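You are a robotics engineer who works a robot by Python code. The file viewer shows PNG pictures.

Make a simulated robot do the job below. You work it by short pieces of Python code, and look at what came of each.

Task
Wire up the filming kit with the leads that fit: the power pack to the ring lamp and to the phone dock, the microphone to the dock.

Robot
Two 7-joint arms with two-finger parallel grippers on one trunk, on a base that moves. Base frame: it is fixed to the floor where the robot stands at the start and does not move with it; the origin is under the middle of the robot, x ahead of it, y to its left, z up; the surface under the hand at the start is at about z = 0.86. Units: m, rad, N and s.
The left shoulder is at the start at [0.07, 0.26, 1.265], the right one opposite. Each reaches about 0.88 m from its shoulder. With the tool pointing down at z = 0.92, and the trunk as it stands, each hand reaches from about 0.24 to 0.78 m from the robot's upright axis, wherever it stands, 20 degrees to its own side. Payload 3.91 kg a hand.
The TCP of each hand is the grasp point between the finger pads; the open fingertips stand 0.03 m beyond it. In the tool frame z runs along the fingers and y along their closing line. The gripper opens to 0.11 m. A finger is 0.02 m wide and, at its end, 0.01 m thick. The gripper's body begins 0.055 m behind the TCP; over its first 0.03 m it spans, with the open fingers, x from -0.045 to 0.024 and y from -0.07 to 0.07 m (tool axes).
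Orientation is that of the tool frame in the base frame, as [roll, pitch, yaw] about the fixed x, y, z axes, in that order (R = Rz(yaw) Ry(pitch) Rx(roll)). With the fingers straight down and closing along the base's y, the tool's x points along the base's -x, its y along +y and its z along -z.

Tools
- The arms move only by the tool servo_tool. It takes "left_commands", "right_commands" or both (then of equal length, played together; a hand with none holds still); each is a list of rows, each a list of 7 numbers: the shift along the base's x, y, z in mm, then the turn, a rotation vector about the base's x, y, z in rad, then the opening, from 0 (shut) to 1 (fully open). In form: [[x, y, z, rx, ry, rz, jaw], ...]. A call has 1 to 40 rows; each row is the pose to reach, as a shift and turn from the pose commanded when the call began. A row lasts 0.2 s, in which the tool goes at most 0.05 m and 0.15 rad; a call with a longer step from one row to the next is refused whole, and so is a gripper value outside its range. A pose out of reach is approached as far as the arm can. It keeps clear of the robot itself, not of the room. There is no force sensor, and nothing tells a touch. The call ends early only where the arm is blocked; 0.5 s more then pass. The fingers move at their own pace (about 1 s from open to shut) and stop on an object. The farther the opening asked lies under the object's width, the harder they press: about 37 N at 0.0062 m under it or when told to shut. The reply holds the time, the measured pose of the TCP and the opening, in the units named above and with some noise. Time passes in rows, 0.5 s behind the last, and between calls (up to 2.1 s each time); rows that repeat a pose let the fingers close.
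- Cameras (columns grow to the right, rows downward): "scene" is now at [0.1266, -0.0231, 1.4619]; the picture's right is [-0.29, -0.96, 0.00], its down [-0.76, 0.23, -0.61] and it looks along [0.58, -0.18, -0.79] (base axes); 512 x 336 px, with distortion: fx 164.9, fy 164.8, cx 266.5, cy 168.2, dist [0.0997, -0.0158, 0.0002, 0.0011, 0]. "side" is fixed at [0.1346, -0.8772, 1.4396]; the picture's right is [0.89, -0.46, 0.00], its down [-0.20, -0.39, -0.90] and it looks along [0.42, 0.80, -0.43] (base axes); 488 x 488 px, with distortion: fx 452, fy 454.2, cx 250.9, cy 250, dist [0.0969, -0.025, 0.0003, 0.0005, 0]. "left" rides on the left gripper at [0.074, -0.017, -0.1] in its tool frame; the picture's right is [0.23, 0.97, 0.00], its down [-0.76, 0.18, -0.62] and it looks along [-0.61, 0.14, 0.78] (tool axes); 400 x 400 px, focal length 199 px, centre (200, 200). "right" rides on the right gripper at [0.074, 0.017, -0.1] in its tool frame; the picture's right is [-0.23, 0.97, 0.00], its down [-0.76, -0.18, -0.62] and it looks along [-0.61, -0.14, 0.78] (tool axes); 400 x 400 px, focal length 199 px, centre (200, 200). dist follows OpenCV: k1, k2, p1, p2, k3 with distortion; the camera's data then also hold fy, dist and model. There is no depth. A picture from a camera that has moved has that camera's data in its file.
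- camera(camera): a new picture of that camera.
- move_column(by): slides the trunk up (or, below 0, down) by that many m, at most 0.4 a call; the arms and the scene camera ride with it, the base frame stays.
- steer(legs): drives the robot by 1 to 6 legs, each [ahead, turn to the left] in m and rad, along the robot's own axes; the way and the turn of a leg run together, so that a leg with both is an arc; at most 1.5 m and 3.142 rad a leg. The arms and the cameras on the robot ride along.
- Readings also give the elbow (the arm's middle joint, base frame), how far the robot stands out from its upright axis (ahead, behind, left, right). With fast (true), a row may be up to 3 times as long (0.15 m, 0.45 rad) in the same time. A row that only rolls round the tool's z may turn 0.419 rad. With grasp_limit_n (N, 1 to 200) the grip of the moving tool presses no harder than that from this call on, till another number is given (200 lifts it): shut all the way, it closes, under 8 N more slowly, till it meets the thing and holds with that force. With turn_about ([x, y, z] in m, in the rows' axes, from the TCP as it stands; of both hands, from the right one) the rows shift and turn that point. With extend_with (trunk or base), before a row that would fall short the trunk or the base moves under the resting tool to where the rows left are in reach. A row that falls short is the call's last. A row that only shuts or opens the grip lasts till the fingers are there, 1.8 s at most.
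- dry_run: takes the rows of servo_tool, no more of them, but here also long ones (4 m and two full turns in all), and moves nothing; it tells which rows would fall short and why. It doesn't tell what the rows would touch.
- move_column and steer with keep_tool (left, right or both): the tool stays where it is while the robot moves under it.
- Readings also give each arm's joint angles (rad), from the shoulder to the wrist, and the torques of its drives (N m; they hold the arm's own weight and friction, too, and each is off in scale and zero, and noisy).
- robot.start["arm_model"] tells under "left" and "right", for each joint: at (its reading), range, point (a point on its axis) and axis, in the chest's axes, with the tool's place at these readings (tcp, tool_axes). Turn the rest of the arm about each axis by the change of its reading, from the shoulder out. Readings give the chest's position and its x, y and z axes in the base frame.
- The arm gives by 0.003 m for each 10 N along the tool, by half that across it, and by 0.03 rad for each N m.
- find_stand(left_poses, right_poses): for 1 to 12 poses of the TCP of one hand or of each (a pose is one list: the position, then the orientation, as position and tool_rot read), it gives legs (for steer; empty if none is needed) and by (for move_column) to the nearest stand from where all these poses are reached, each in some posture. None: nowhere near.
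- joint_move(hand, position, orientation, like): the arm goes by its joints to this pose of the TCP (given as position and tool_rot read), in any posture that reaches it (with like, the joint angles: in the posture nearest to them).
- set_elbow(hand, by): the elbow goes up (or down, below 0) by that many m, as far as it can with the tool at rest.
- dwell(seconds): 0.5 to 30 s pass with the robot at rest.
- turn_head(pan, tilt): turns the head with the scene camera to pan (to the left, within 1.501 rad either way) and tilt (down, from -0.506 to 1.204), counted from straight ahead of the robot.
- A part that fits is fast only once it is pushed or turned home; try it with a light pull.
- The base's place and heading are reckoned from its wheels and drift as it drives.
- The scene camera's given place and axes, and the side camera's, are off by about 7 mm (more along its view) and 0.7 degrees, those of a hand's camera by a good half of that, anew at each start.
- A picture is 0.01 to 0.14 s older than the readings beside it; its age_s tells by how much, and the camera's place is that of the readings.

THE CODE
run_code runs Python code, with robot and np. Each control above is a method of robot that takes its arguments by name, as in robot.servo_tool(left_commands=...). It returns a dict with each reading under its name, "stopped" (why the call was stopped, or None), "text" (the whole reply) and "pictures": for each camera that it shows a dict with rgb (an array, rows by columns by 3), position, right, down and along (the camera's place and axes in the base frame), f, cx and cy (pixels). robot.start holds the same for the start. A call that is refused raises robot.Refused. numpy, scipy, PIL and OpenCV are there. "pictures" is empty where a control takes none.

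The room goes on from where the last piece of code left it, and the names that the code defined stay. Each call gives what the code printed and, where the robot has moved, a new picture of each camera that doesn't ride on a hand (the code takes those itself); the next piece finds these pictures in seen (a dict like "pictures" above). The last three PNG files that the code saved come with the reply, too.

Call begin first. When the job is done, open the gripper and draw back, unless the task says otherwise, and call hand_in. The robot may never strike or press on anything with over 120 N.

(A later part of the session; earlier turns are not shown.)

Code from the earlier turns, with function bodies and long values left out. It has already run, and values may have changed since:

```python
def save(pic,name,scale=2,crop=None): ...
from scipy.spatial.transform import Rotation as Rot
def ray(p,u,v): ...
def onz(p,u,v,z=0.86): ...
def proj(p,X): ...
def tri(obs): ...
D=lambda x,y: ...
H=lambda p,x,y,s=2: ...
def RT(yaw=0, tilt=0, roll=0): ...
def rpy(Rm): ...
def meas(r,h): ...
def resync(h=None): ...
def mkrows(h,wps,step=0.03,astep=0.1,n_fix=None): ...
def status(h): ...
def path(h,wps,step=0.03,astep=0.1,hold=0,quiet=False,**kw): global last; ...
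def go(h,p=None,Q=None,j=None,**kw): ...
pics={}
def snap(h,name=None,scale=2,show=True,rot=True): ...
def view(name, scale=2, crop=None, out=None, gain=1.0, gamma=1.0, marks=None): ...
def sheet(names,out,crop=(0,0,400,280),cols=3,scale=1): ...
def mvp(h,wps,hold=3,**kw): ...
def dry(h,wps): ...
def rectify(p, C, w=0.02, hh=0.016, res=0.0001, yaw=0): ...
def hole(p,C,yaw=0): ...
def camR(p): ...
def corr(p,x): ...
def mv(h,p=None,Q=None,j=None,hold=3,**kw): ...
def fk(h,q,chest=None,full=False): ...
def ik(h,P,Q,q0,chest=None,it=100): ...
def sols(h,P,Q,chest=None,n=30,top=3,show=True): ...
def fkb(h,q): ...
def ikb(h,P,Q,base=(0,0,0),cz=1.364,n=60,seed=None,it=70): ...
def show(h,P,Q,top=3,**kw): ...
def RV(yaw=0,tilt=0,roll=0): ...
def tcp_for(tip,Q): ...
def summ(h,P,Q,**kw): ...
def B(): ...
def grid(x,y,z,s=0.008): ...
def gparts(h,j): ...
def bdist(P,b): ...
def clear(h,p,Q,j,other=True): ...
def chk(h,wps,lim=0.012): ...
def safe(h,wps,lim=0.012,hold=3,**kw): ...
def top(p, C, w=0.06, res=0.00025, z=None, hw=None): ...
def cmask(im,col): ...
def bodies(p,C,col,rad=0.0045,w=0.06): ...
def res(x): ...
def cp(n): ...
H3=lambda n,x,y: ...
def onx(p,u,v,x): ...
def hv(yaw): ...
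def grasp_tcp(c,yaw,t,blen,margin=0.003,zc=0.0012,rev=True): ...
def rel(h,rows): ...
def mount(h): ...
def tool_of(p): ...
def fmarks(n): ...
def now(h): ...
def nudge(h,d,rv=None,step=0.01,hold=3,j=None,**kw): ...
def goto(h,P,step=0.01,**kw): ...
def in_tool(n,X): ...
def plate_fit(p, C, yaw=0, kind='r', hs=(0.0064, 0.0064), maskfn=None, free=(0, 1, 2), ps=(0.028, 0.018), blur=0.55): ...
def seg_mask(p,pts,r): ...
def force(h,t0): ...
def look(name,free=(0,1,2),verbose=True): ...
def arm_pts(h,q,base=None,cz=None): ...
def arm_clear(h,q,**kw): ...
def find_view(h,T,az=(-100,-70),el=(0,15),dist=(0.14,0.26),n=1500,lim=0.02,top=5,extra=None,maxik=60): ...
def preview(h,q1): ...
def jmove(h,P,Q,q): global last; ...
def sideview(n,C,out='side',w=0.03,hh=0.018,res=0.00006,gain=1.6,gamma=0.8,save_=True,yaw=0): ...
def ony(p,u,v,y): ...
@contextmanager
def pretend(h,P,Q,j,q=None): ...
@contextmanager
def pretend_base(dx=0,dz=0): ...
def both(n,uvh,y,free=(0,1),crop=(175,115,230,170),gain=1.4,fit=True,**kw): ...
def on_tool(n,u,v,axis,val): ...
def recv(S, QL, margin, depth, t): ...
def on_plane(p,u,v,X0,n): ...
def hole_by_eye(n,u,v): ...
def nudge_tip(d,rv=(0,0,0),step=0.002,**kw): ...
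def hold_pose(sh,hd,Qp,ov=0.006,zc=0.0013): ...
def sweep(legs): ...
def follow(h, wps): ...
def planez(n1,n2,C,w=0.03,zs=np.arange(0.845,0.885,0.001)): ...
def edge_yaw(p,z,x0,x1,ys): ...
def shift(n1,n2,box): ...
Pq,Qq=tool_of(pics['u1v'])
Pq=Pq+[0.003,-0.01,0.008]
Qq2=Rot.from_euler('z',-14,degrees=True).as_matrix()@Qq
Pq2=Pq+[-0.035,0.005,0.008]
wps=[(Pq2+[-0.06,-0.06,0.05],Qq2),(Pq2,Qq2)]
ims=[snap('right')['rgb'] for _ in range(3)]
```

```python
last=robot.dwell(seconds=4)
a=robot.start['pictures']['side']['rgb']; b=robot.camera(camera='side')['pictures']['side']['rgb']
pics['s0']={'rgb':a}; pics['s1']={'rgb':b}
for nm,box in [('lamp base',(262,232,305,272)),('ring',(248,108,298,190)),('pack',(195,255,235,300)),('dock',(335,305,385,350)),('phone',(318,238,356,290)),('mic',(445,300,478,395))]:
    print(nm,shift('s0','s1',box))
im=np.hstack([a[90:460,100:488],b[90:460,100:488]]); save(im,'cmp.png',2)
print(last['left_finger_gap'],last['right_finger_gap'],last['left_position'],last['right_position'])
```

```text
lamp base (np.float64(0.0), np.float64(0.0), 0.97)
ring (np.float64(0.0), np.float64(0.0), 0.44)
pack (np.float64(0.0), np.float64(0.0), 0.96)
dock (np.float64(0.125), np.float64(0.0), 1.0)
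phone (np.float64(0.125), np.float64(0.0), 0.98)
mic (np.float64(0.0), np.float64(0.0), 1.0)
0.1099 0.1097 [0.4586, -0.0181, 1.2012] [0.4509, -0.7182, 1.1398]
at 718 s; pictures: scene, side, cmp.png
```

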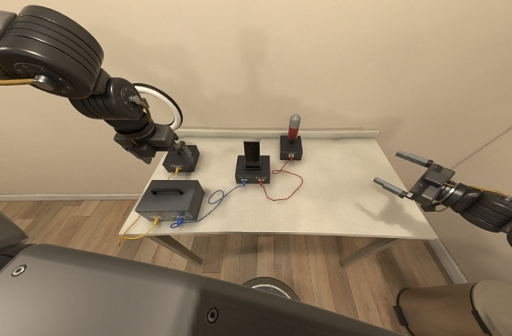

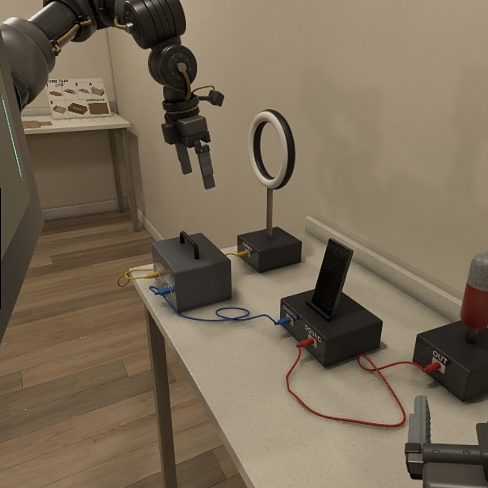

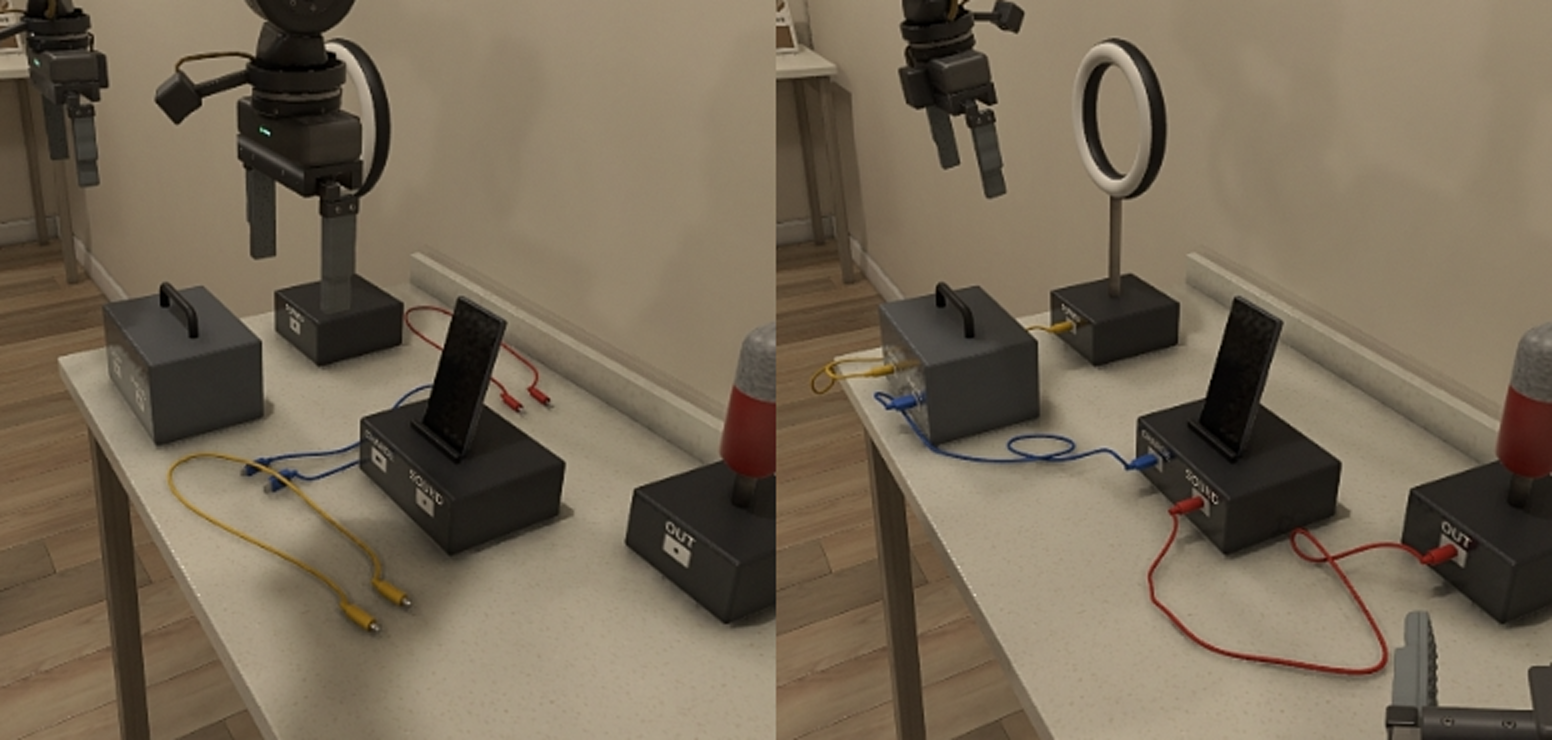

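Request:
hand_in()

```text
Handed in.
```

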